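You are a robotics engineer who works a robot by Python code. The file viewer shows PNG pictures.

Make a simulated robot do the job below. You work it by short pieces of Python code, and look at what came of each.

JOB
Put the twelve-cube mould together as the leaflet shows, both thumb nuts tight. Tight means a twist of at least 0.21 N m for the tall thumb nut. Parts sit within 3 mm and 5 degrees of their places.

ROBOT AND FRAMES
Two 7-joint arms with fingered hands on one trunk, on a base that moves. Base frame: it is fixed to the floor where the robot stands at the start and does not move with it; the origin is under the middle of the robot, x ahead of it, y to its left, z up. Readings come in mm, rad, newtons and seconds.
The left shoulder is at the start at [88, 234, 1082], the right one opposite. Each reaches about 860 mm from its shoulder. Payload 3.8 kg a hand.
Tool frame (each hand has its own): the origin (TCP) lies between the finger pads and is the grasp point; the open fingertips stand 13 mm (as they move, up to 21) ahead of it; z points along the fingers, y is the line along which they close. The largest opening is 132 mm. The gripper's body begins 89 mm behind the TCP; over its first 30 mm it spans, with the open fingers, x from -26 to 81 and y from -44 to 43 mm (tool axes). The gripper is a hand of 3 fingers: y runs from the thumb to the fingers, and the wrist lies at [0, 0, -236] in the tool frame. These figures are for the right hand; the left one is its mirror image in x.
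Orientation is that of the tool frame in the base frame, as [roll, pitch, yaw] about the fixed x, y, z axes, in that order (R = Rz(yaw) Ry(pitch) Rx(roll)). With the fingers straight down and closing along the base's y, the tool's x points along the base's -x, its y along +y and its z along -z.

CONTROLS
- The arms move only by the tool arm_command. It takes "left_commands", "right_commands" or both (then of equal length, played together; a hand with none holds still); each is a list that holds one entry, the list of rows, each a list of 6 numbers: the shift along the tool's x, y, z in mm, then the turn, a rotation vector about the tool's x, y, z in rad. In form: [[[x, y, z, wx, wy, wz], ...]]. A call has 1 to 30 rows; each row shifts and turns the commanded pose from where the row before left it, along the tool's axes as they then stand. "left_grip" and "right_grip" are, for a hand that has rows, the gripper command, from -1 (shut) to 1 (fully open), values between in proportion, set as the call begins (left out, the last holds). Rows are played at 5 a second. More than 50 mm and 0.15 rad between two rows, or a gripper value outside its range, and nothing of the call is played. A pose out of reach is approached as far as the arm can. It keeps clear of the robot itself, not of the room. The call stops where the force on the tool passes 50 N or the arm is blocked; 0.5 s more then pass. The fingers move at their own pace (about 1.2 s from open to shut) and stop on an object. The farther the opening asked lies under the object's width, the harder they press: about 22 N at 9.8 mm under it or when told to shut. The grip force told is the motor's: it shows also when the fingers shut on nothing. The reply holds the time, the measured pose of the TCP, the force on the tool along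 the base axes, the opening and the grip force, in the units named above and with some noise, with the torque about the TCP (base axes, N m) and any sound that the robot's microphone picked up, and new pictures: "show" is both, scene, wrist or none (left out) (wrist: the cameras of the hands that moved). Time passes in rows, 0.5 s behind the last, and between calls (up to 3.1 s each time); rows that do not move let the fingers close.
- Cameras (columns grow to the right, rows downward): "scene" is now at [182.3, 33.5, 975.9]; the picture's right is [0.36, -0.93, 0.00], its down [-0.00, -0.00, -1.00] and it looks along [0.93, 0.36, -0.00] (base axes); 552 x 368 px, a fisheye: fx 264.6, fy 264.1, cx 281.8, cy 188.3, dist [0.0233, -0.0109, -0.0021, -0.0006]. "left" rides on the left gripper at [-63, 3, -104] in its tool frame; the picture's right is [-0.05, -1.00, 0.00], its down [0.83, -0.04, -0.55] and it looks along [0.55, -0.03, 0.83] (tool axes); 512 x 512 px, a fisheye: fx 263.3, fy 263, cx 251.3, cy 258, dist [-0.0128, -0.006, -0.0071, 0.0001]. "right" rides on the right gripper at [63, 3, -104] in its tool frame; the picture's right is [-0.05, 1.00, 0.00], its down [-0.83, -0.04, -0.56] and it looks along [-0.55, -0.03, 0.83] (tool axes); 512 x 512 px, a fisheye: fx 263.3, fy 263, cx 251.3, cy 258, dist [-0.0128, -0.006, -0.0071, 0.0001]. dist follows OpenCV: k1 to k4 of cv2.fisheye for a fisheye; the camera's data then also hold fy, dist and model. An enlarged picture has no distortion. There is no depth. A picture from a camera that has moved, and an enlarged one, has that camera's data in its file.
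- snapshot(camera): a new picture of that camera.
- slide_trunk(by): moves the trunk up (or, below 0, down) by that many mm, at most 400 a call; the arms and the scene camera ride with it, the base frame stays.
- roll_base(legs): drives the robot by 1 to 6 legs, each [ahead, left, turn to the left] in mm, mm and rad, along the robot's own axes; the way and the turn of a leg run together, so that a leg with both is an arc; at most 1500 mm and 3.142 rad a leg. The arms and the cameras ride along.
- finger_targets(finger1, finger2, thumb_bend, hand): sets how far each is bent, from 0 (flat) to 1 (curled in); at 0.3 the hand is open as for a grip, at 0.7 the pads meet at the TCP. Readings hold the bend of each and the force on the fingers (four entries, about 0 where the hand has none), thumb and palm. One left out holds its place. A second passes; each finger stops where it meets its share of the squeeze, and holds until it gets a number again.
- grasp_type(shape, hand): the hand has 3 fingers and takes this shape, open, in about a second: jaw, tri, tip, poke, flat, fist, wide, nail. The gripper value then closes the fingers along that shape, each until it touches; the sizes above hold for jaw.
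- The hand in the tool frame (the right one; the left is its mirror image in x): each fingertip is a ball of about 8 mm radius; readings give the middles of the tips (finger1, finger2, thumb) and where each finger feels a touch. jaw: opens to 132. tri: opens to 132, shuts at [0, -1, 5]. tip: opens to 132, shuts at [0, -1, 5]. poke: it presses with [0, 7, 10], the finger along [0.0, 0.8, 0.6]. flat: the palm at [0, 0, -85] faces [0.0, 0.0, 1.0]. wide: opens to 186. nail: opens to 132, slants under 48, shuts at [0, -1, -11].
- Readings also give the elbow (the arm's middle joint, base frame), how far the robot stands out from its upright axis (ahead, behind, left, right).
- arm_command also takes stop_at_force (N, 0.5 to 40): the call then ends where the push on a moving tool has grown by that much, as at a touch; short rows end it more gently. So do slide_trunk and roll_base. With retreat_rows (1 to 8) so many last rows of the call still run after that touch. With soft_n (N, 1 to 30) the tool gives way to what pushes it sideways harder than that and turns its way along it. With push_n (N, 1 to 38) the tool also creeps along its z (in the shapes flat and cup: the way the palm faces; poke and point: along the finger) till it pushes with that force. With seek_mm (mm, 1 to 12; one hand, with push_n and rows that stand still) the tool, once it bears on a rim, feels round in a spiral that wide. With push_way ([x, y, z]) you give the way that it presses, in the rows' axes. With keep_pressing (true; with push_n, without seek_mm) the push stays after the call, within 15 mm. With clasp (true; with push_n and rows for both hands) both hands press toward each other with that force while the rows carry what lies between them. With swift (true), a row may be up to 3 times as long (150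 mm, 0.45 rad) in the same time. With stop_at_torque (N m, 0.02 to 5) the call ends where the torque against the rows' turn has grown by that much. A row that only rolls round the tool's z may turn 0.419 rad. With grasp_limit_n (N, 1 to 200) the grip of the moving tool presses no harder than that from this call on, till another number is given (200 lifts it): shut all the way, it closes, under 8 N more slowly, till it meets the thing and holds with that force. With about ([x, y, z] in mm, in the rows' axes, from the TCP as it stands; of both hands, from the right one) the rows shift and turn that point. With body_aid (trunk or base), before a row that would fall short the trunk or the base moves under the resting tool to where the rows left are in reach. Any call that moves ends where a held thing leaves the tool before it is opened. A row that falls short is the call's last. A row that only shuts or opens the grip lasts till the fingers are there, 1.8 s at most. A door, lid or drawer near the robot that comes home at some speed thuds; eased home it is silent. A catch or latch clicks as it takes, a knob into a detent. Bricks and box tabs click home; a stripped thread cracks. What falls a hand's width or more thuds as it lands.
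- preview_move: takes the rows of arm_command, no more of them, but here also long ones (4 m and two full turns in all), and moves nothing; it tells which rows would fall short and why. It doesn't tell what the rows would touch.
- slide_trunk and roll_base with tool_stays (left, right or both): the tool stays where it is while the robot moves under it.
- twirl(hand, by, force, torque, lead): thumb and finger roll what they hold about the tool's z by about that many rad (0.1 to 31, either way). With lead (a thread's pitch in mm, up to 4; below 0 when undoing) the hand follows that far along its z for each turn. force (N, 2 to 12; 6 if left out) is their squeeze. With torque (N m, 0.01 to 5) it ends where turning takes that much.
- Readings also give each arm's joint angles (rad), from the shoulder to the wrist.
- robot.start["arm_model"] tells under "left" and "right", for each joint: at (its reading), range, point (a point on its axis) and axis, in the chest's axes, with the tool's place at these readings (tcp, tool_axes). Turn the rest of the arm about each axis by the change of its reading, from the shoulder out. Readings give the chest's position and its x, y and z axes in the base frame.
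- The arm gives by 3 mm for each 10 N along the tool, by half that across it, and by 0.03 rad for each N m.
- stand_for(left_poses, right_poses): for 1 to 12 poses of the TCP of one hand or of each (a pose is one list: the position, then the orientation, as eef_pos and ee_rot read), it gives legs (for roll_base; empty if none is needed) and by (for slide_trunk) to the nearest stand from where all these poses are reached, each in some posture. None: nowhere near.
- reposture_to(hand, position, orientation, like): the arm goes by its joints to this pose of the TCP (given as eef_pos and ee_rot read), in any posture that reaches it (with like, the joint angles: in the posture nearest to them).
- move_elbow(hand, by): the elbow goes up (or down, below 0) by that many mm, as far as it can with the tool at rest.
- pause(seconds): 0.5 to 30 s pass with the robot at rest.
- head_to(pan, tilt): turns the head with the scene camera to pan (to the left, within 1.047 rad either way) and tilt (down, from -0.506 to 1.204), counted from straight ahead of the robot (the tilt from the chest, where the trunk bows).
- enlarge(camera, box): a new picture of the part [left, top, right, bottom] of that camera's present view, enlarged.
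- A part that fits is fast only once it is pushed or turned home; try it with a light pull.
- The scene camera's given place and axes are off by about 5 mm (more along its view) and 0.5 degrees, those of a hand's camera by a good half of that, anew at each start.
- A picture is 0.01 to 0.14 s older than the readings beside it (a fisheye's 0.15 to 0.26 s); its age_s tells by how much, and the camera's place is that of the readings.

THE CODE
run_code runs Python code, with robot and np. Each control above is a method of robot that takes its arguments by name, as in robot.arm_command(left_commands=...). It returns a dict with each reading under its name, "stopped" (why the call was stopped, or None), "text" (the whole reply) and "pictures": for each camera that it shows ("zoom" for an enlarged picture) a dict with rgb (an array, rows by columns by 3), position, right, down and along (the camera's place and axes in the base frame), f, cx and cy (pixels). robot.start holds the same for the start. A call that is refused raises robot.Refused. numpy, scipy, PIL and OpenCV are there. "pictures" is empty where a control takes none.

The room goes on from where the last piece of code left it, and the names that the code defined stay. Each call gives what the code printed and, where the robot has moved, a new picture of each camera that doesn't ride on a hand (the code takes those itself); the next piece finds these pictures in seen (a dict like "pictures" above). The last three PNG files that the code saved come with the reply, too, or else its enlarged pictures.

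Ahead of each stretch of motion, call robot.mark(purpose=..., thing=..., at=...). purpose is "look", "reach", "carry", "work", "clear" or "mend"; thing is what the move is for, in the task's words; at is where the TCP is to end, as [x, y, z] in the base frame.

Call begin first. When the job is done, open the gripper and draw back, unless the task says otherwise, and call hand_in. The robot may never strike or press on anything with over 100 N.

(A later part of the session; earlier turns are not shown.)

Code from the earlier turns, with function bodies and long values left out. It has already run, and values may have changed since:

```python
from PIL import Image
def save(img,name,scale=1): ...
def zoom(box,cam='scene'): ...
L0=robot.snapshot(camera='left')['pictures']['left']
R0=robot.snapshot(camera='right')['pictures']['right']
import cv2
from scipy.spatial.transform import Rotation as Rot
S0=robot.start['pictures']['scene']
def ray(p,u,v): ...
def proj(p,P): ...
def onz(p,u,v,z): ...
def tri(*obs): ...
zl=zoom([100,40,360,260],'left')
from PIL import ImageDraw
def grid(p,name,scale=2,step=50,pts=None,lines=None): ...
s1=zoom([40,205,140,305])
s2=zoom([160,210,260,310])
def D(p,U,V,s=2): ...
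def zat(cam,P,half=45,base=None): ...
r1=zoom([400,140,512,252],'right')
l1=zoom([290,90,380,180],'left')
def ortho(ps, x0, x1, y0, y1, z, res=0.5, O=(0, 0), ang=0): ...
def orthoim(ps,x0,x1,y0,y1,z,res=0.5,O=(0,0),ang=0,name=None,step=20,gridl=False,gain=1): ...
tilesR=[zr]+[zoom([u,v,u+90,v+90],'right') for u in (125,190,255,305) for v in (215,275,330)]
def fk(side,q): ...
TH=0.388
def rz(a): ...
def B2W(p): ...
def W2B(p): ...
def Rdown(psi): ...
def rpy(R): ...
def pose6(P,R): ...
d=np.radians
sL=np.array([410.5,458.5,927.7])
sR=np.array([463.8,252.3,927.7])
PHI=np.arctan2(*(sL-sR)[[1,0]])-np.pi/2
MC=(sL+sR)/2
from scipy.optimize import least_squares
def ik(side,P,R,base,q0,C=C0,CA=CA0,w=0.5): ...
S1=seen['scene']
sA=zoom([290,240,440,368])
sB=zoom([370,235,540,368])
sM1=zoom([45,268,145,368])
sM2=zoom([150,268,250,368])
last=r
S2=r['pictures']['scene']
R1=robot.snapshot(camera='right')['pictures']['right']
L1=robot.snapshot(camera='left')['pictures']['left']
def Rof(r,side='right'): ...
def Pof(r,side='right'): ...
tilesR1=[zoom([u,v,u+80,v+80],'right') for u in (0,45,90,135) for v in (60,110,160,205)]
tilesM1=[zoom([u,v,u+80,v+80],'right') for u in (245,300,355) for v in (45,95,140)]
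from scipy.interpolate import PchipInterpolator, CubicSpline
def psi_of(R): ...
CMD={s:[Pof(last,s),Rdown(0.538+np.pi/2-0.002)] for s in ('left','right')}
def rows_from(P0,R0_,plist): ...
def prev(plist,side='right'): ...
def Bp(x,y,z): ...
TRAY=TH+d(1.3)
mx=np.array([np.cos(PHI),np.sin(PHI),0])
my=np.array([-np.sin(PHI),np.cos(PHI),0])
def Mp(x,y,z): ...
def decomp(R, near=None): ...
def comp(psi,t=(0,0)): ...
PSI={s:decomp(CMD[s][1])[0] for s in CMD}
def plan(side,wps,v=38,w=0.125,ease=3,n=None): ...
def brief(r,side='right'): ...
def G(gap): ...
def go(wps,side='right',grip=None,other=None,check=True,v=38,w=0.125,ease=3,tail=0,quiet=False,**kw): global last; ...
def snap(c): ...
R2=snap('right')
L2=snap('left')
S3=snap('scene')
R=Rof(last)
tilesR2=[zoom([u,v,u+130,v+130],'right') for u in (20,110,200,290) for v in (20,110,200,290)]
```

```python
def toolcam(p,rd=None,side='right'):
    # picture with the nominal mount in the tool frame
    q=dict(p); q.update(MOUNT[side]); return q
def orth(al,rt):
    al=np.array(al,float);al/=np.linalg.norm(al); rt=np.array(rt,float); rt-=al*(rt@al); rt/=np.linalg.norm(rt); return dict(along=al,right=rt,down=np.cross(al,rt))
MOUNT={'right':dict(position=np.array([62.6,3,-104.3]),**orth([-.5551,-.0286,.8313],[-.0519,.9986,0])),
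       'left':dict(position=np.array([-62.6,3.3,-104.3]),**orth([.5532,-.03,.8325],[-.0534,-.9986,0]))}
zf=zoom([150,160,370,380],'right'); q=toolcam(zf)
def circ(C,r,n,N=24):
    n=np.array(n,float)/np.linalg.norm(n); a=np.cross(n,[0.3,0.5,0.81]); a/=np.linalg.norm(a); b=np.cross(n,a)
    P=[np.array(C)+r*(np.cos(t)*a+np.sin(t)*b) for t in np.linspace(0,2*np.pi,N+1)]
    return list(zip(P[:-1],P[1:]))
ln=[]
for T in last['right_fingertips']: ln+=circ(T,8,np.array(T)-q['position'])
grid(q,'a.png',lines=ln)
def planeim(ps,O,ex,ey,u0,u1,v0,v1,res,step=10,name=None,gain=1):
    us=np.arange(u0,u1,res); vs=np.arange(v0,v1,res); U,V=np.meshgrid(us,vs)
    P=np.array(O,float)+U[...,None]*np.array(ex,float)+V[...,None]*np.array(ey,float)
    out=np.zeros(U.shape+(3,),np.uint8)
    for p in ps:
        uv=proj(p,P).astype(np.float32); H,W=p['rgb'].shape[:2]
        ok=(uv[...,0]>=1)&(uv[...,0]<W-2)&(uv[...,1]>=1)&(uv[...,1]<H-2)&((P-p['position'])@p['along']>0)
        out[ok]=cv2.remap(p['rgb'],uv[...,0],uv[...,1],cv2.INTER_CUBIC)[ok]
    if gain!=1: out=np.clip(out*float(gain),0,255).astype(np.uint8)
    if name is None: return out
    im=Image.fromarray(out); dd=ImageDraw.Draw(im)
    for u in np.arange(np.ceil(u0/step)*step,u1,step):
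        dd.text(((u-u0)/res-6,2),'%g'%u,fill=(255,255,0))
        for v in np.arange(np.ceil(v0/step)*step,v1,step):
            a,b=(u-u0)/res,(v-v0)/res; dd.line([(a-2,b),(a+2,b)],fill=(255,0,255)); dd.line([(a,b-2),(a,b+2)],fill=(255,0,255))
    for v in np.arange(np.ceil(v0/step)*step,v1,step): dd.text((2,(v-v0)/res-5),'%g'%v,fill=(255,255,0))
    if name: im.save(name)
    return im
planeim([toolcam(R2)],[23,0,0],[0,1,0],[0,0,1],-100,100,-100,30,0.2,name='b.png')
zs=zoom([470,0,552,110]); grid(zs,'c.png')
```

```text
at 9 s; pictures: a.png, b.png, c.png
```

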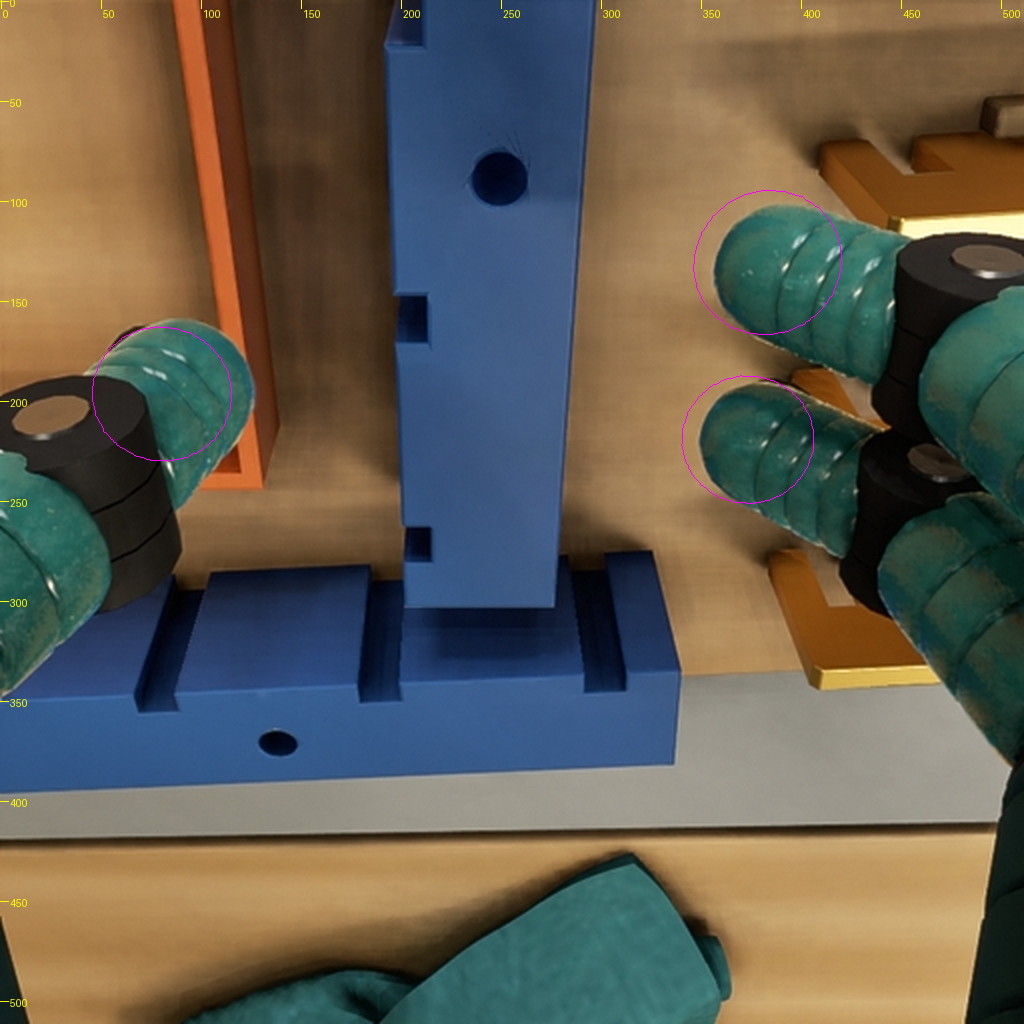

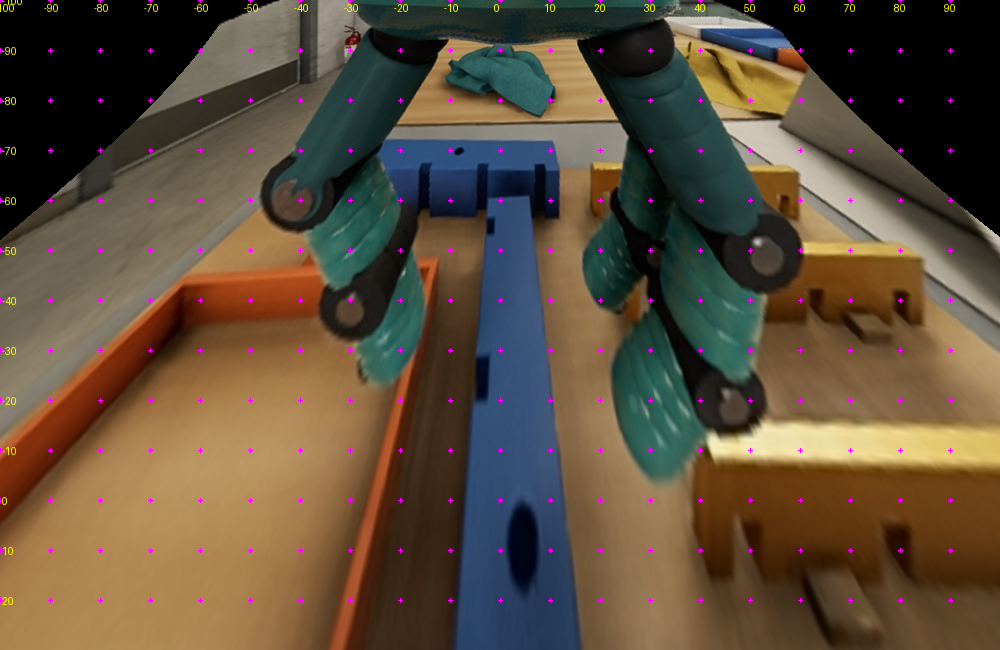

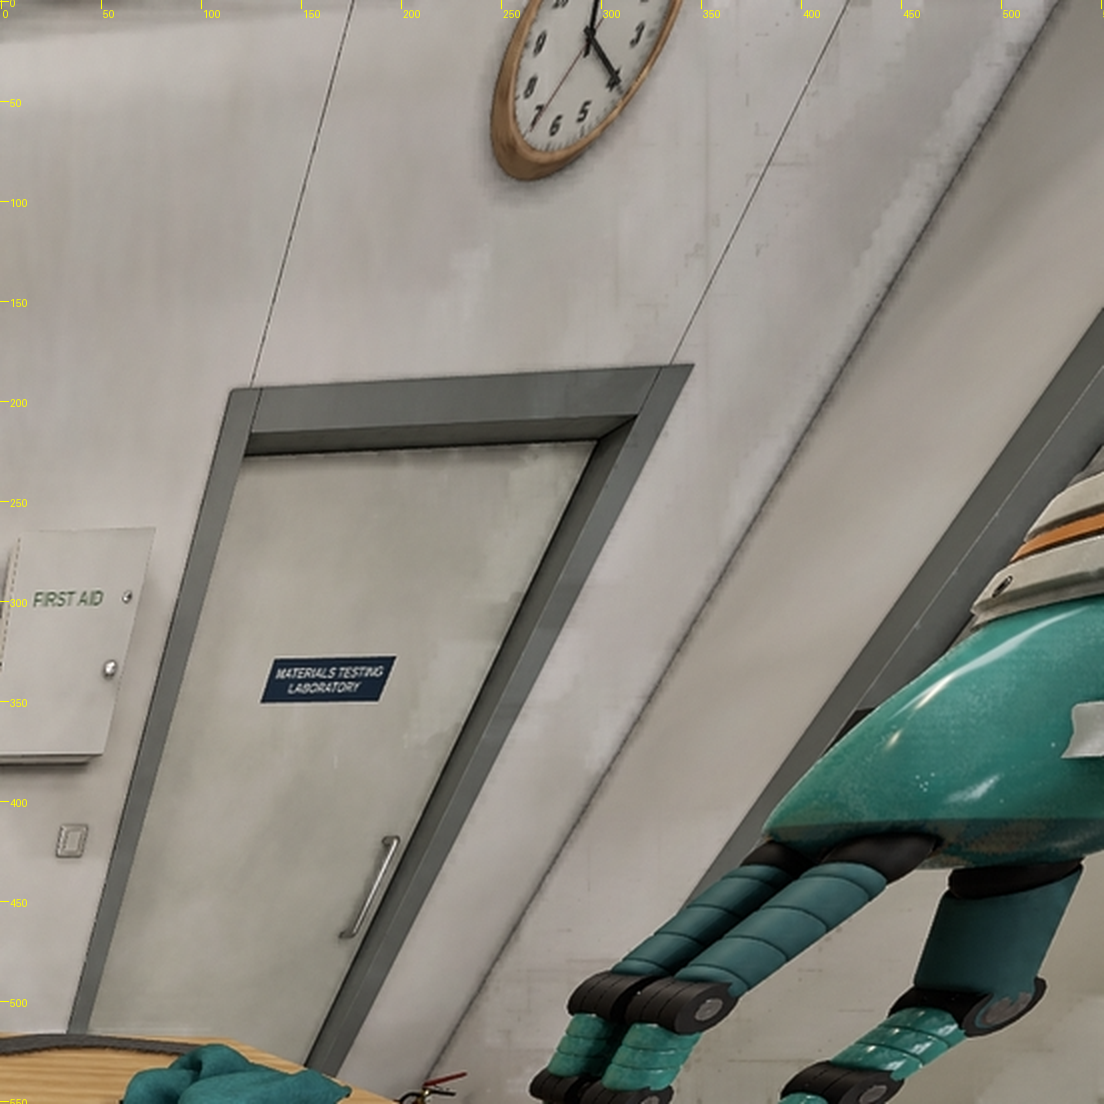

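```python
from scipy import ndimage as ndi
def best(ps,P):
    # the tile that shows P most sharply
    o=[]
    for p in ps:
        uv=proj(p,P); H,W=p['rgb'].shape[:2]; m=min(uv[0],uv[1],W-uv[0],H-uv[1])
        if m>12 and (np.array(P)-p['position'])@p['along']>0: o.append((p['f']*min(1,m/50),p))
    return max(o,key=lambda t:t[0])[1] if o else None
def circle(ps,P,r0,r1,sign=1,search=8,res=0.1,ex=(1,0,0),ey=(0,1,0)):
    # sign +1: darker inside. returns point on the plane, radius, crop
    p=best(ps,P); h=search+r1+2
    a=planeim([p],P,ex,ey,-h,h,-h,h,res); g=ndi.gaussian_filter(a.astype(float).sum(2),2)
    gy,gx=np.gradient(g); mag=np.hypot(gx,gy); k=np.percentile(mag,90); gx=gx/(mag+k); gy=gy/(mag+k)
    bs=None
    for r in np.arange(r0,r1+.01,0.1):
        n=int(r/res)+3; yy,xx=np.mgrid[-n:n+1,-n:n+1]; rr=np.hypot(xx,yy)+1e-9; wgt=np.exp(-(rr-r/res)**2/2); wgt/=wgt.sum()
        s=sign*(cv2.filter2D(gx,-1,wgt*xx/rr)+cv2.filter2D(gy,-1,wgt*yy/rr)); m=int((r1+2)/res); s2=s[m:-m,m:-m]
        i=np.unravel_index(s2.argmax(),s2.shape)
        if bs is None or s2[i]>bs[0]: bs=(s2[i],i[1]+m,i[0]+m,r)
    sc,u,v,r=bs; a=a.copy(); cv2.circle(a,(int(u),int(v)),int(r/res),(255,0,255),1)
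    return np.array(P,float)+(u*res-h)*np.array(ex)+(v*res-h)*np.array(ey),r,cv2.resize(a,(200,200)),p
OBS=[]; crops=[]
def addobs(view,name,p,P): 
    v=np.array(P)-p['position']; v/=np.linalg.norm(v); OBS.append((view,name,np.array([v@p['right'],v@p['down'],v@p['along']])))
VIEW={}
def addview(n,cam,p,rd=None):
    if rd is None: VIEW[n]=(cam,np.array(p['position']),np.c_[p['right'],p['down'],p['along']])
    else:
        R=Rof(rd,cam); M=MOUNT[cam]; VIEW[n]=(cam,Pof(rd,cam)+R@M['position'],R@np.c_[M['right'],M['down'],M['along']])
for n,c,p in (('R0','right',R0),('R1','right',R1),('R2','right',R2),('L0','left',L0),('L1','left',L1),('L2','left',L2),('S0','scene',S0),('S1','scene',S1),('S3','scene',S3)): addview(n,c,p)
A_=lambda u,v: np.array([920-.5*v,140-.5*u,906.6]); B_=lambda u,v: Bp(900-.45*v,-80-.45*u,906.6); C_=lambda u,v: Bp(860-.3*v,-220-.3*u,906.6)
for view,ts,name,P in [('R0',tilesR,'h1',A_(392.5,277)),('R0',tilesR,'h2',A_(390,-1)),('R0',tilesR,'n1',A_(644.5,590)),('R0',tilesR,'n2',A_(811,515.5)),('R0',tilesR,'tab',A_(678,520)),
  ('R1',tilesR1,'h1',B_(599,455)),('R1',tilesR1,'h2',B_(713.5,168)),('R1',tilesR1,'n1',B_(724.5,872)),('R1',tilesR1,'n2',B_(926,865)),('R1',tilesR1,'tab',B_(778,762)),
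  ('R2',tilesR2,'h1',C_(411.5,556)),('R2',tilesR2,'h2',C_(585,119)),('R2',tilesR2,'tab',C_(738,963))]:
    Q,r,cr,p=circle(ts,P,3.3,4.8,search=2); addobs(view,name,p,Q); crops.append(cr); print(view,name,W2B(Q),round(r,2))
tS3=[zat('scene',P,40,S3) for P in (sL,sR)]; tL2=[zat('left',P,42,L2) for P in (sL,sR)]
for view,ts,name,P in [('R0',[r1],'sL',sL),('R0',[r1],'sR',sR),('R1',tilesM1,'sL',sL),('R1',tilesM1,'sR',sR),('L0',[zl],'sL',sL),('L0',[l1],'sR',sR),('S3',tS3,'sL',sL),('S3',tS3,'sR',sR),('L2',tL2,'sL',sL),('L2',tL2,'sR',sR),('S1',[sM1],'sL',sL),('S1',[sM2],'sR',sR)]:
    p=best(ts,P); u,v=proj(p,P); s=p['f']/np.linalg.norm(P-p['position'])/max(0.3,((P-p['position'])@p['along']/np.linalg.norm(P-p['position'])))
    M=np.array([[s*.12,0,u-100*s*.12],[0,s*.12,v-100*s*.12]]); cr=cv2.warpAffine(p['rgb'],M,(200,200),flags=cv2.INTER_CUBIC|cv2.WARP_INVERSE_MAP)
    crops.append(cr); globals().setdefault('STUDC',[]).append((view,name,p,M))
while len(crops)%5: crops.append(np.zeros((200,200,3),np.uint8))
save(np.vstack([np.hstack(crops[i:i+5]) for i in range(0,len(crops),5)]),'a.png')
```

```text
R0 h1 [ 702.07 -347.61  906.6 ] 4.3
R0 h2 [ 832.14 -399.42  906.6 ] 4.2
R0 n1 [ 509.96 -405.32  906.6 ] 4.3
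R0 n2 [ 513.06 -496.19  906.6 ] 4.3
R0 tab [ 536.23 -433.82  906.6 ] 4.2
R1 h1 [ 695.29 -349.46  906.6 ] 4.3
R1 h2 [ 824.49 -401.11  906.6 ] 4.2
R1 n1 [ 507.73 -405.97  906.6 ] 4.3
R1 n2 [ 510.84 -496.74  906.6 ] 4.2
R1 tab [ 557.18 -429.91  906.6 ] 4.3
R2 h1 [ 693.11 -343.41  906.6 ] 4.4
R2 h2 [ 824.38 -395.31  906.6 ] 4.3
R2 tab [ 571.06 -441.49  906.6 ] 4.0
at 9 s; pictures: a.png
```

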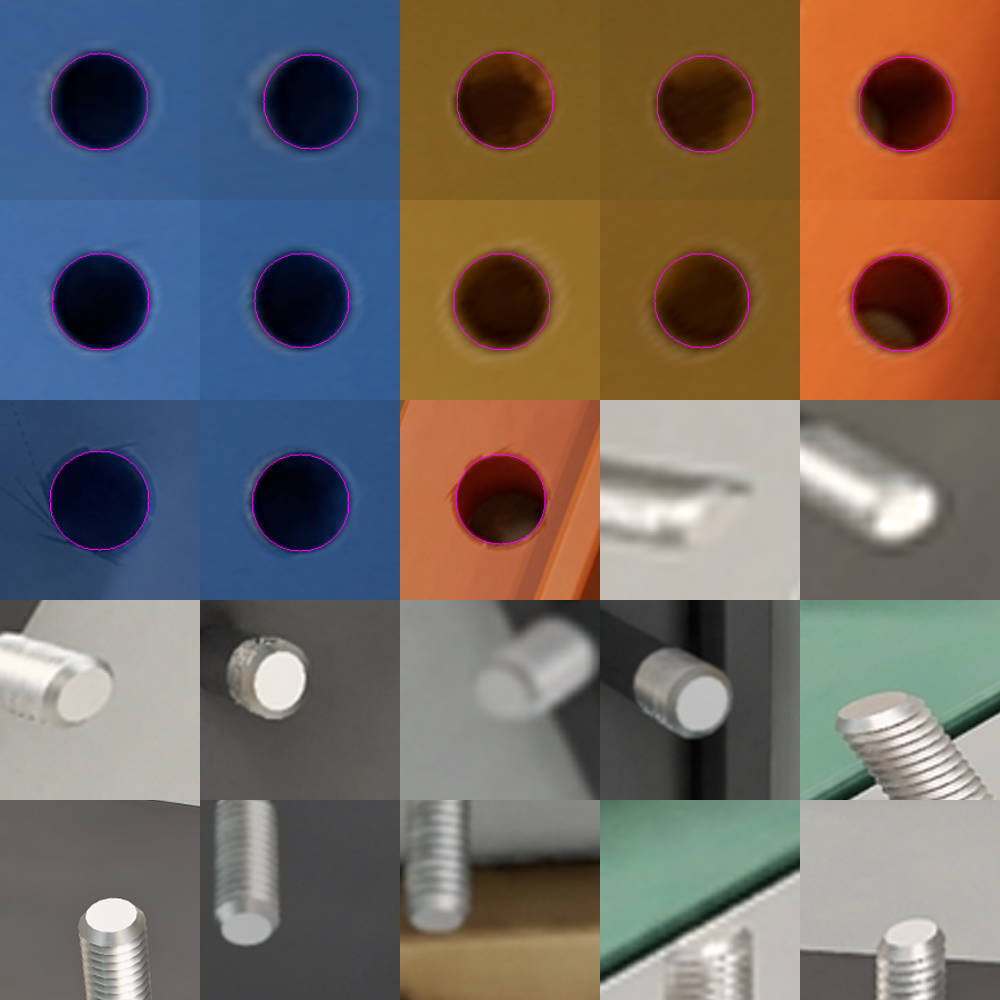

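```python
def addpx(view,name,p,u,v): addobs(view,name,p,p['position']+100*ray(p,u,v))
for (view,name,p,M),c in zip(STUDC,[(112,122),(103,110),(83,96),(80,80),(97,88),(102,105),(72,109),(111,115),(46,129),(37,118),(112,135),(111,133)]):
    u,v=M@np.array([c[0]-.5,c[1]-.5,1]); addpx(view,name,p,u,v)
for view,name,o in [('S0','sL',D(s1,735,221)),('S0','sR',D(s2,562,139)),('S1','h1',D(sA,737,303)),('S1','h2',D(sA,681,194)),('S1','n1',D(sB,502,244)),('S1','n2',D(sB,645,240))]: addpx(view,name,*o)
PTS={'sL':sL,'sR':sR,'h1':Bp(697,-346,906),'h2':Bp(827,-398,906),'n1':Bp(520,-420,890),'n2':Bp(520,-510,890),'tab':Bp(560,-450,872)}
M=MOUNT['right']; Mr=np.c_[M['right'],M['down'],M['along']]
tipobs=Mr.T@(np.array([0,0,5.])-M['position'])+[2.4,0.6,0]; tipobs/=np.linalg.norm(tipobs)
def BA(verbose=True,extra=None,sp=1.0,sr=0.0015):
    global CAL,VC
    vn=sorted({o[0] for o in OBS}); pn=sorted({o[1] for o in OBS}); cams=['right','left','scene']
    def unpack(x):
        cal={c:x[6*i:6*i+6] for i,c in enumerate(cams)}; k=18
        vc={n:x[k+6*i:k+6*i+6] for i,n in enumerate(vn)}; k+=6*len(vn)
        return cal,vc,{n:x[k+3*i:k+3*i+3] for i,n in enumerate(pn)}
    def f(x,full=False):
        cal,vc,pt=unpack(x); res=[]; po={}
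        for n in vn:
            c,P,R=VIEW[n]; po[n]=(P+R@(cal[c][:3]+vc[n][:3]),R@Rot.from_rotvec((cal[c][3:]+vc[n][3:])/1000).as_matrix())
        e=[]
        for n,name,dv in OBS:
            P,R=po[n]; q=R.T@(pt[name]-P); dist=np.linalg.norm(q); er=q-dv*dist; e.append(er); res.append(er/(0.1+dist*0.0005))
        for c in cams: res.append(cal[c]/(np.array([2,2,2.5,4,4,4]) if c!='scene' else np.array([4,4,6,7,7,7])))
        for n in vn: res.append(vc[n]/(np.r_[[sp]*3,[sr*1000]*3] if not n.startswith('T') else np.r_[[.5]*3,[1.5]*3]))
        q=Rot.from_rotvec(cal['right'][3:]/1000).as_matrix().T@(Mr.T@(np.array([0,0,5.])-M['position'])-cal['right'][:3]); er=q-tipobs*np.linalg.norm(q); res.append(er[:2]/[0.4,1.0])
        res.append([(pt['sL'][2]-pt['sR'][2])/.1,(pt['h1'][2]-pt['h2'][2])/.1,(pt['n1'][2]-pt['n2'][2])/.1])
        if extra: res.append(extra(pt))
        if full: return e
        return np.concatenate(res)
    x0=np.r_[np.zeros(18+6*len(vn)),np.concatenate([PTS[n] for n in pn])]
    s=least_squares(f,x0); CAL,VC,pt=unpack(s.x); PTS.update(pt)
    cov=np.linalg.inv(s.jac.T@s.jac); sd=unpack(np.sqrt(np.diag(cov)))
    if verbose:
        print('cost',2*s.cost,len(s.fun)-len(s.x))
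        for c in cams: print(c,CAL[c],'+-',sd[0][c])
        for n in vn: print(n,VC[n])
        for n in pn: print(n,pt[n],W2B(pt[n]),'+-',sd[2][n])
        print('max resid',max(np.linalg.norm(e) for e in f(s.x,True)),'studs',np.linalg.norm(pt['sL']-pt['sR']))
BA()
```

```text
cost 35.39973029105238 77
right [-2.34 -0.04  1.95  2.24  2.06 -0.19] +- [0.45 0.84 1.5  2.05 1.87 1.85]
left [ 3.77  1.37 -0.85 -0.87  3.66 -0.72] +- [1.16 1.17 1.4  2.3  3.27 2.55]
scene [ 0.6  -2.34 -1.16  3.11  9.24 -0.29] +- [1.11 1.34 1.24 2.66 2.32 1.5 ]
L0 [ 0.52 -0.07 -0.05  0.02  0.66 -0.69]
L2 [ 0.42  0.41 -0.09 -0.14 -0.14  0.59]
R0 [ 0.16  0.19  0.54  0.24 -0.31 -0.4 ]
R1 [ 0.34 -0.42 -0.31  0.19  0.97  0.14]
R2 [ 0.6   0.62  0.07 -0.23  0.1   0.27]
S0 [ 0.17  0.8   0.35 -0.62  0.49 -0.59]
S1 [-0.43 -2.   -1.45  1.05 -1.08 -0.33]
S3 [ 0.3   1.06  1.07 -0.29  1.01  0.91]
h1 [771.66 -57.23 910.01] [ 692.65 -344.93  910.01] +- [1.29 0.94 1.64]
h2 [908.13 -55.63 910.01] [ 819.58 -395.08  910.01] +- [1.66 1.11 1.64]
n1 [ 623.69 -182.55  906.17] [ 508.26 -404.95  906.17] +- [1.33 1.02 1.52]
n2 [ 660.39 -264.71  906.15] [ 511.15 -494.88  906.15] +- [1.49 1.24 1.52]
sL [411.35 452.5  930.22] [551.97 263.24 930.22] +- [0.82 0.88 1.35]
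sR [463.27 247.09 930.22] [522.32  53.45 930.22] +- [0.83 0.69 1.34]
tab [ 693.1  -213.36  876.22] [ 560.86 -459.73  876.22] +- [1.37 1.11 1.62]
max resid 0.5230017389851556 studs 211.87120387651117
at 9 s; pictures: none, as the robot has not moved
```

```python
def cal(p,cam='right'):
    q=dict(p); R=np.c_[p['right'],p['down'],p['along']]; c=CAL[cam]
    q['position']=np.array(p['position'])+R@c[:3]; R=R@Rot.from_rotvec(c[3:]/1000).as_matrix()
    q['right'],q['down'],q['along']=R.T; q['raw']=p; q['cam']=cam; return q
def toolpose(p,side='right'):
    p=p.get('raw',p); M=MOUNT[side]; R=np.c_[p['right'],p['down'],p['along']]@np.c_[M['right'],M['down'],M['along']].T
    R=Rot.from_matrix(R).as_matrix()
    return np.array(p['position'])-R@M['position'],R
def tiles(cam,boxes): return [cal(zoom(b,cam),cam) for b in boxes]
tb=tiles('right',[[215,v,300,v+85] for v in (40,100,160,220)])
a=d(-1.8)+TH; ex=np.array([np.cos(a),np.sin(a),0]); ey=np.array([np.sin(a),-np.cos(a),0])
O=Bp(692.9,-345.3,910)
i1=planeim(tb,O,ex,ey,-100,0,-22,26,0.08,name='',step=10); i2=planeim(tb,O,ex,ey,0,100,-22,26,0.08,name='',step=10)
Image.fromarray(np.vstack([np.array(i1),np.array(i2)])).save('a.png')
tg=tiles('right',[[u,100,u+85,185] for u in (320,375,425)])
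a=TRAY; ex=np.array([np.cos(a),np.sin(a),0]); ey=np.array([np.sin(a),-np.cos(a),0])
planeim(tg,Bp(651,-203,910),ey,-ex,-100,100,-20,20,0.13,name='b.png')
tsg=tiles('scene',[[u,230,u+70,300] for u in (440,482)]+[[u,190,u+70,260] for u in (410,450,482)])
planeim(tsg,Bp(545,-205,890),ey,[0,0,-1],-105,105,-30,30,0.14,name='c.png')
print(toolpose(R2),CMD['right'])
```

```text
(array([778.43, -58.78, 964.53]), array([[-0.92, -0.4 ,  0.  ],
       [-0.4 ,  0.92,  0.  ],
       [-0.  ,  0.  , -1.  ]])) [array([777.78, -58.05, 965.  ]), array([[-0.92, -0.4 ,  0.  ],
       [-0.4 ,  0.92,  0.  ],
       [ 0.  ,  0.  , -1.  ]])]
at 9 s; pictures: a.png, b.png, c.png
```

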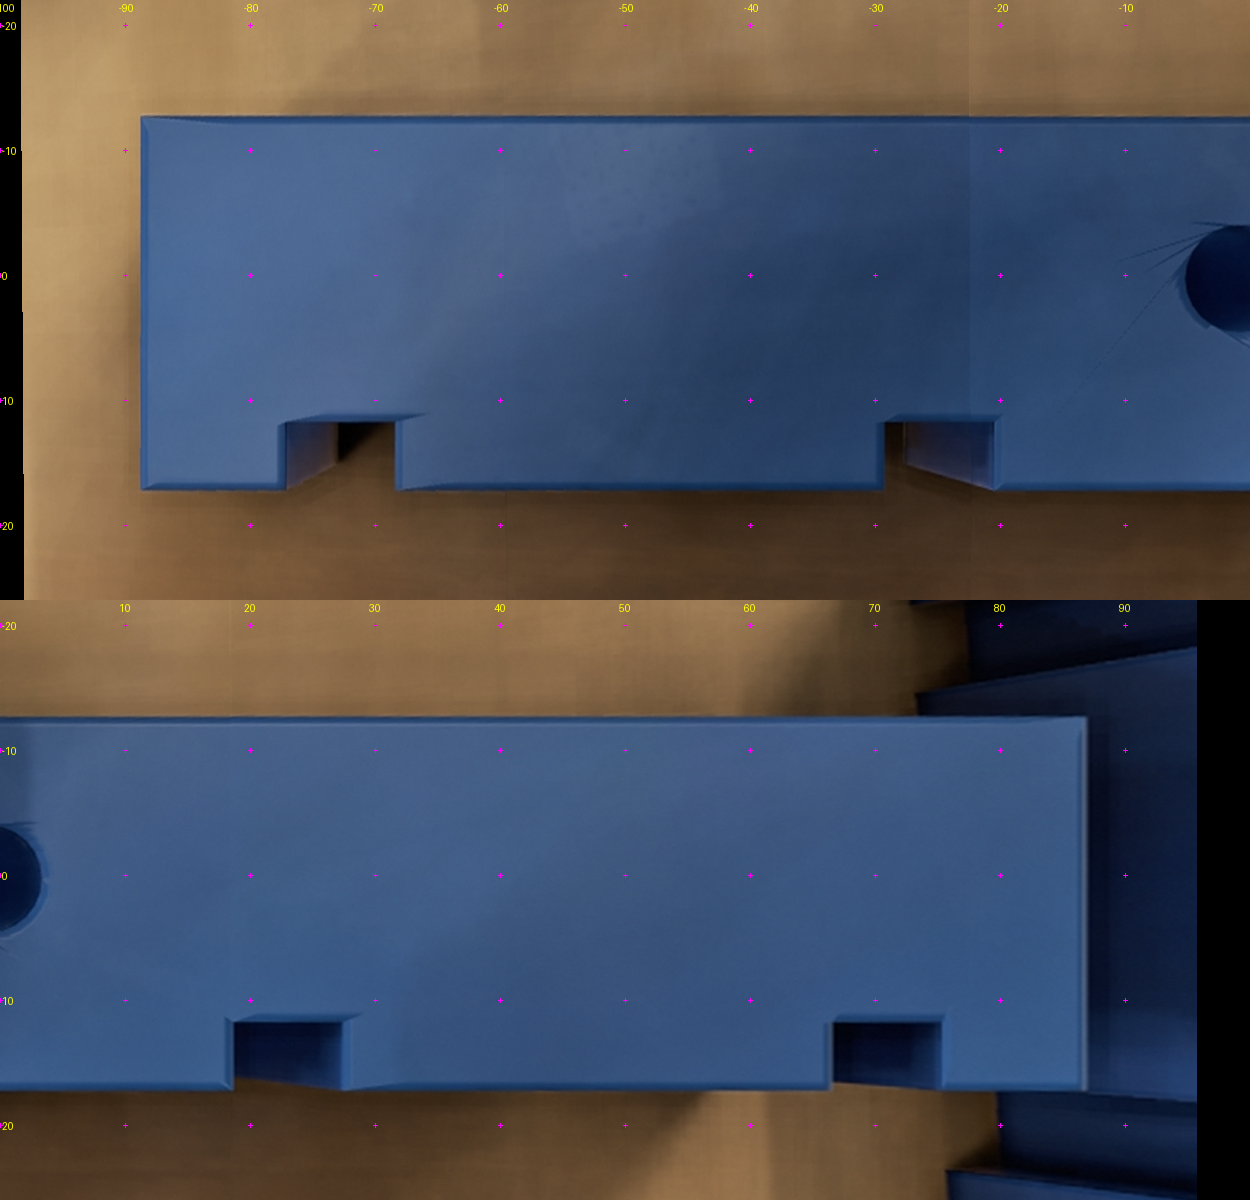

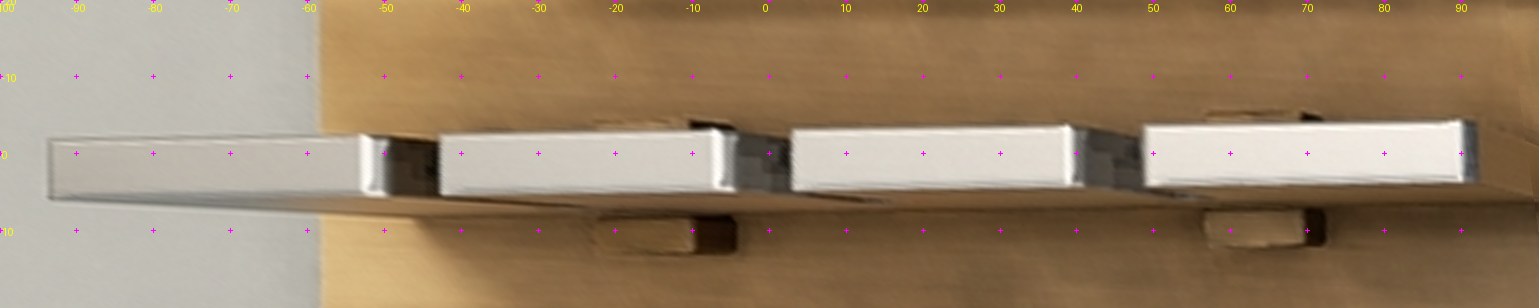

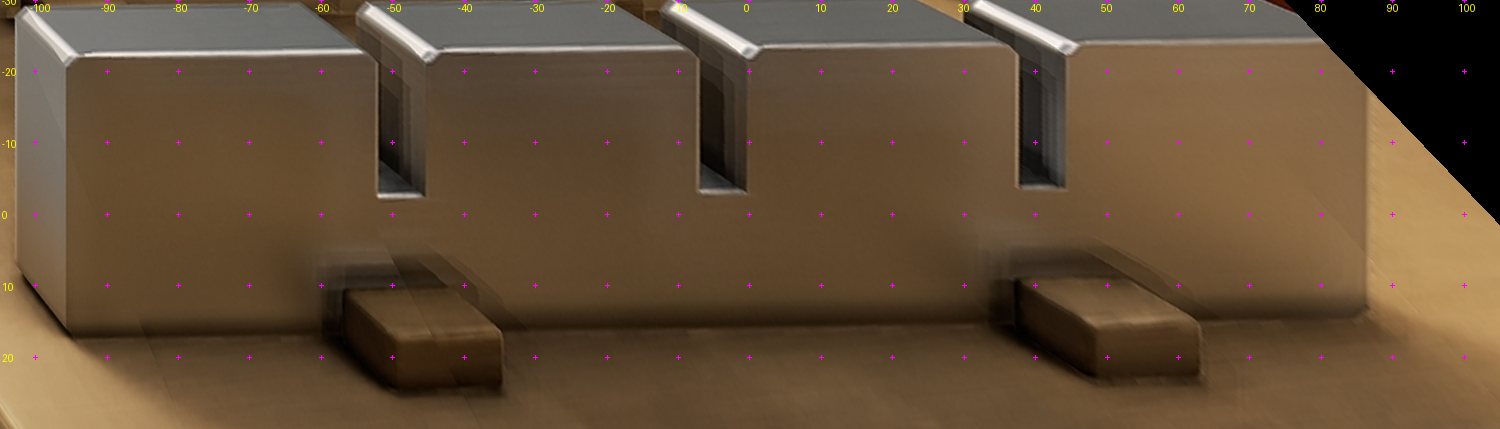

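```python
a=d(-1.8)+TH; ex=np.array([np.cos(a),np.sin(a),0]); ey=np.array([np.sin(a),-np.cos(a),0])
c1=Bp(692.9,-345.3,900)-0.9*ex+2.2*ey
off=toolpose(R2)[0]-CMD['right'][0]
def shut(g=-1,side='right',n=1,**kw):
    global last
    last=robot.arm_command(**{side+'_commands':[[[0.]*6]*n],side+'_grip':g},**kw); brief(last,side); return last
r=go([(c1-off+[0,0,25],a+d(90)-d(.1)),(c1-off,None,None,18)],grip=G(46),ease=2)
p=snap('right'); print(toolpose(p)[0]-c1, snap('left')['position'],L2['position'],last['left_eef_pos'])
if r and r['stopped'] is None and abs(r['right_ft_force'][2])<4:
    shut()
    grid(snap('right'),'a.png')
```

```text
rows 5
right t 10.2 stop None P [773.2 -57.9 900.3] dP [ 1.9   1.23 -0.17] psi 109.97 tilt [-0.22 -1.14] F [0.3, 1.1, -0.2] T [-0.02, 0.02, 0.02] gap 45.4 gf 0.0
   ff [0.0, 0.1, 0.0, 0.0, 0.1, 0.0] tips [[12.1, 31.4, 4.7], [-12.7, 31.0, 5.4], [0.0, -31.5, 3.7]] q [1.326, 1.538, -1.353, 1.761, 1.665, -1.271, -0.869] trunk [-473.0, 9.0]
   > right joints allow a turn about the tool's z of: [3.84, -2.094]
[-0.59  0.6  -0.5 ] [ 321.3  708.2 1134.9] [ 321.   708.3 1134.8] [340.9, 646.0, 1028.2]
right t 11.9 stop None P [773.  -57.5 899.8] dP [ 1.7   1.63 -0.67] psi 110.14 tilt [ 1.84 -0.39] F [-1.1, 1.7, -0.4] T [0.06, 0.01, 0.01] gap 25.4 gf 21.7
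   ff [10.7, 10.9, 0.1, 0.0, 19.8, 0.0] tips [[12.0, 20.1, 4.3], [-11.8, 20.3, 5.5], [-0.4, -20.8, 4.3]] q [1.326, 1.538, -1.353, 1.763, 1.667, -1.269, -0.869] trunk [-473.0, 9.0]
   > right_touch: [[11.3, 15.2, 4.5], [-12.4, 15.3, 4.9], [0.5, -15.2, 3.6]]
   > right joints allow a turn about the tool's z of: [3.84, -2.094]
at 12 s; pictures: scene, a.png
```

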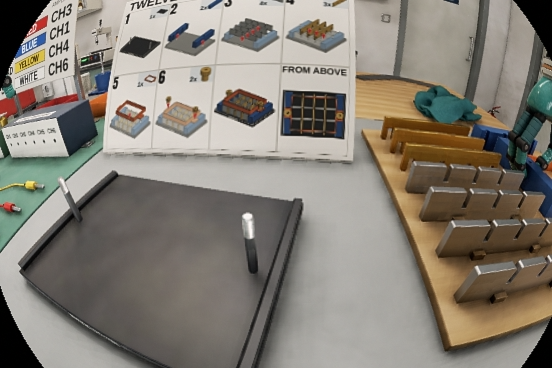

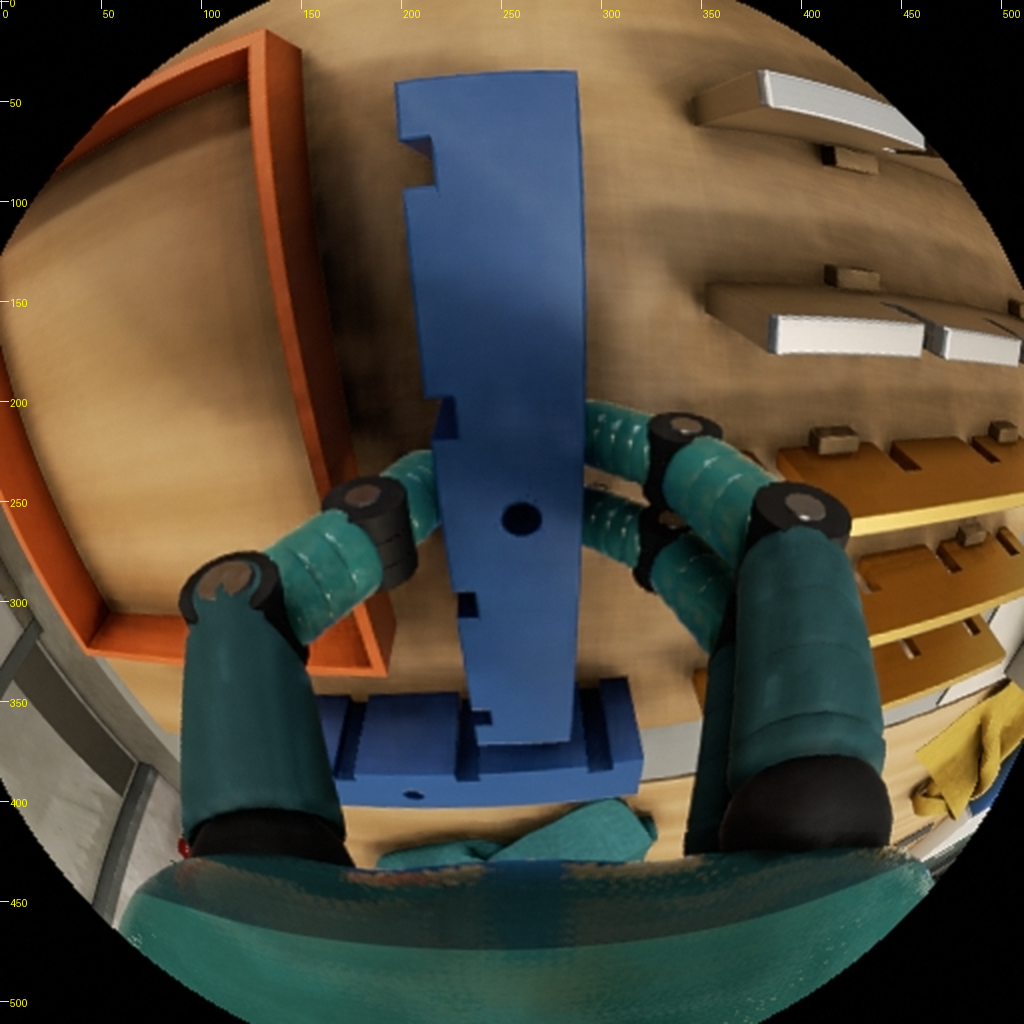

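```python
def poly(pts,z=0,close=False):
    P=[np.array([p[0],p[1],p[2] if len(p)>2 else z],float) for p in pts]
    return list(zip(P[:-1],P[1:]))+([(P[-1],P[0])] if close else [])
def hcirc(x,y,z,r,N=12): return poly([(x+r*np.cos(t),y+r*np.sin(t)) for t in np.linspace(0,2*np.pi,N+1)],z)
o=[(-88,-17)]
for g in (-72,-24,24,72): o+=[(g-4.4,-17),(g-4.4,-11.5),(g+4.4,-11.5),(g+4.4,-17)]
o+=[(88,-17),(88,13),(-88,13)]
BAR=poly(o,0,True)+hcirc(0,0,0,4.35)
def T6(x): return np.array(x[:3],float),Rot.from_rotvec([x[4],x[5],0]).as_matrix()@rz(x[3])
def xf(x,segs):
    t,R=T6(x); return [(t+R@a,t+R@b) for a,b in segs]
def fit(ps,segs,x0,sig=(5,5,1,.05,.01,.01),ranges=(3,1.5,.8,.6),step=2.5,mask=None,verbose=True,pol=None):
    # x = [x,y,z,yaw,tiltx,tilty]; ps: list of tile lists (one per camera)
    if isinstance(ps[0],dict): ps=[ps]
    S=[];Tn=[];Po=[]
    for k,(a,b) in enumerate(segs):
        L=np.linalg.norm(b-a); n=max(1,int(round(L/step)))
        for t in (np.arange(n)+.5)/n: S.append(a+(b-a)*t); Tn.append((b-a)/L); Po.append(0 if pol is None else pol[k])
    S=np.array(S);Tn=np.array(Tn); x0=np.array(list(x0)+[0]*(6-len(x0)),float); x=x0.copy(); sig=np.array(sig,float)
    for rg in ranges:
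        t,R=T6(x); W=S@R.T+t; TW=Tn@R.T; obs=[]
        for grp in ps:
            for i in range(len(S)):
                if mask and not mask(W[i],grp[0]): continue
                p=best(grp,W[i])
                if p is None: continue
                v=W[i]-p['position']; v/=np.linalg.norm(v); n=np.cross(v,TW[i]); nn=np.linalg.norm(n)
                if nn<0.15: continue
                n/=nn; ss=np.arange(-rg-.3,rg+.31,0.05)
                Q=W[i]+ss[None,:,None]*n+np.array([-.6,-.3,0,.3,.6])[:,None,None]*TW[i]
                uv=proj(p,Q).astype(np.float32); pr=cv2.remap(p['rgb'],uv[...,0],uv[...,1],cv2.INTER_LINEAR,borderMode=cv2.BORDER_REPLICATE).astype(float).mean(0)
                gd=ndi.gaussian_filter1d(pr,2.5,axis=0,order=1); g=np.linalg.norm(gd,axis=1)[6:-6]; s2=ss[6:-6]
                j=np.argmax(g*np.exp(-(s2/rg)**2/1.5))
                if 0<j<len(g)-1 and g[j]>0.5:
                    E=W[i]+s2[j]*n; m=np.cross(E-p['position'],TW[i]); m/=np.linalg.norm(m)
                    obs.append((i,m,m@p['position'],min(1,g[j]/2.5)))
        I=np.array([o[0] for o in obs]); Mn=np.array([o[1] for o in obs]); dd=np.array([o[2] for o in obs]); ww=np.array([o[3] for o in obs])
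        def res(y):
            t,R=T6(x0+y*sig); return ((S[I]@R.T+t)*Mn).sum(1)-dd
        c=max(.15,rg*.2)
        def f(y):
            e=res(y); return np.r_[np.sqrt(ww)*np.sign(e)*np.sqrt(np.log1p((e/c)**2))*c/.25,y]
        s=least_squares(f,(x-x0)/sig); x=x0+s.x*sig; e=res(s.x)
    if verbose: print('fit',x[:3],'yaw %.2f'%np.degrees(x[3]),'tilt',x[4:]*1000,'n',len(e),'of',len(S)*len(ps),'inl',int((abs(e)<.25).sum()),'med %.2f'%np.median(abs(e)))
    return x
def overlay(ps,segs,x,u0,u1,v0,v1,res=0.15,name='a.png',z=0,extra=(),gain=1):
    # rectified on the model's plane z: model x to the right, model y up
    t,R=T6(x); O=t+R@[0,0,z]; a=planeim(ps,O,R[:,0],-R[:,1],u0,u1,-v1,-v0,res,gain=gain); im=Image.fromarray(a); dd=ImageDraw.Draw(im); c=ps[0]['position']
    for col,sg in (((255,0,255),xf(x,segs)),((0,255,0),extra)):
        for A,B in sg:
            q=[]
            for P in (A,B):
                v=P-c; Q=c+v*((O-c)@R[:,2])/(v@R[:,2]); q.append((((Q-O)@R[:,0]-u0)/res,(v1-(Q-O)@R[:,1])/res))
            dd.line(q,fill=col)
    if name: im.save(name)
    return im
def around(cam,pts,half=45,base=None):
    b=base or cal(snap(cam),cam); out=[]
    for P in pts:
        u,v=proj(b,P); H,W=b['rgb'].shape[:2]; u=np.clip(u,half,W-half); v=np.clip(v,half,H-half)
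        out.append(cal(zoom([u-half,v-half,u+half,v+half],cam),cam))
    return out
def strip(): return tiles('right',[[185,0,315,130],[190,90,320,220],[200,180,310,290],[210,280,310,380]])
tb=strip(); R3=snap('right')
xb=fit(tb,BAR,list(Bp(692,-345.5,910))+[a],sig=(5,5,3,.05,.01,.01))
overlay(tb,BAR,xb,-100,100,-30,30)
def inhand(x,p):
    P,R=toolpose(p); t,Ro=T6(x); return R.T@(t-P),R.T@Ro
ih=inhand(xb,R3); print(ih[0],ih[1]*100,W2B(xb[:3]),PTS['h1'])
```

```text
fit [771.15 -57.01 909.78] yaw 20.43 tilt [0.17 1.3 ] n 196 of 196 inl 194 med 0.00
[ -0.68   1.7  -10.7 ] [[-100.      0.56   -0.09]
 [   0.56  100.      0.22]
 [   0.09    0.22 -100.  ]] [ 692.26 -344.53  909.78] [771.66 -57.23 910.01]
at 12 s; pictures: a.png
```

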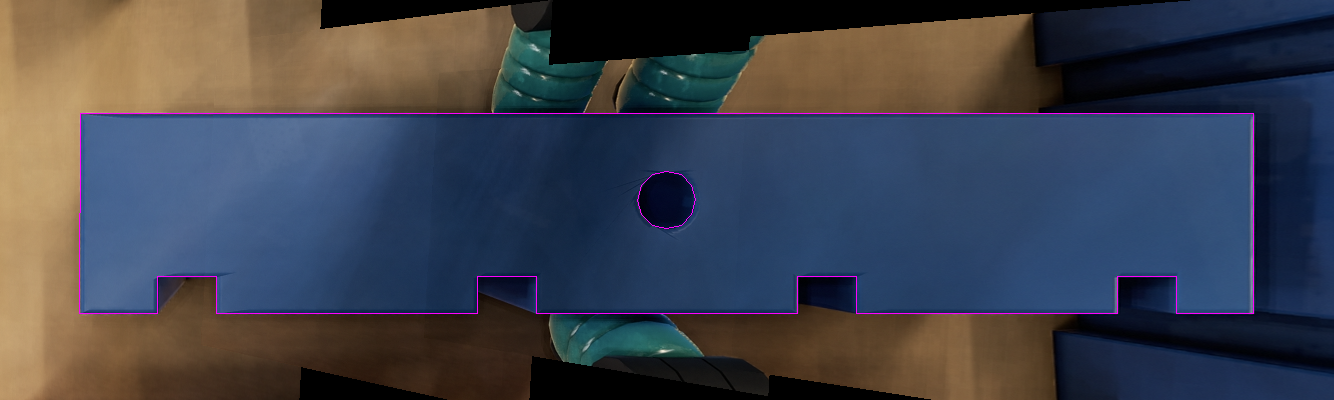

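```python
sL,sR=PTS['sL'].copy(),PTS['sR'].copy(); PHI=np.arctan2(*(sL-sR)[[1,0]])-np.pi/2; MC=(sL+sR)/2
mx=np.array([np.cos(PHI),np.sin(PHI),0]); my=np.array([-np.sin(PHI),np.cos(PHI),0])
def tool_for(xo,ih):
    t,Ro=T6(list(xo)+[0]*(6-len(xo))); R=Ro@ih[1].T; return t-R@ih[0],R
def wp(P,R,near=None,v=None):
    ps,t=decomp(R,PSI['right'] if near is None else near); return (np.array(P),ps,t)+((v,) if v else ())
def L(P): return [float(v) for v in P]
Pt,Rt=tool_for([sL[0],sL[1],sL[2]+52,PHI],ih); print(Pt,np.degrees(PHI))
robot.mark(purpose='carry',thing='first blue side bar onto the left stud',at=L(Pt-[0,0,69]))
P0=CMD['right'][0]; ps=PSI['right']
r=go([(P0+[0,0,30],ps,None,22),(Bp(665,-300,975),ps-d(1)),(Bp(590,-20,992),ps-d(4)),(Bp(556,200,985),ps-d(6)),wp(Pt,Rt,v=25)],v=36,ease=3)
R4=snap('right'); grid(R4,'a.png'); grid(snap('left'),'b.png'); print(toolpose(R4)[0]-Pt)
```

```text
[411.1  450.71 971.51] 14.184901171719417
rows 24
right t 17.7 stop None P [413.7 450.9 970.6] dP [ 2.6   0.19 -0.91] psi 103.61 tilt [0.11 2.08] F [-0.6, 0.9, -15.0] T [-0.03, 0.02, -0.01] gap 23.8 gf 22.4
   ff [9.7, 9.5, 0.1, 0.0, 18.7, 0.1] tips [[12.1, 19.1, 6.6], [-12.4, 20.1, 6.4], [-0.4, -20.8, 4.3]] q [1.915, -0.016, -1.314, 1.033, 1.667, -1.536, 0.157] trunk [-473.0, 9.0]
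   > right_touch: [[11.4, 14.5, 5.6], [-12.6, 15.6, 5.6], [0.0, -14.8, 4.4]]
   > right joints allow a turn about the tool's z of: [2.793, -3.142]
[ 1.31  0.37 -0.73]
at 18 s; pictures: scene, a.png, b.png
```

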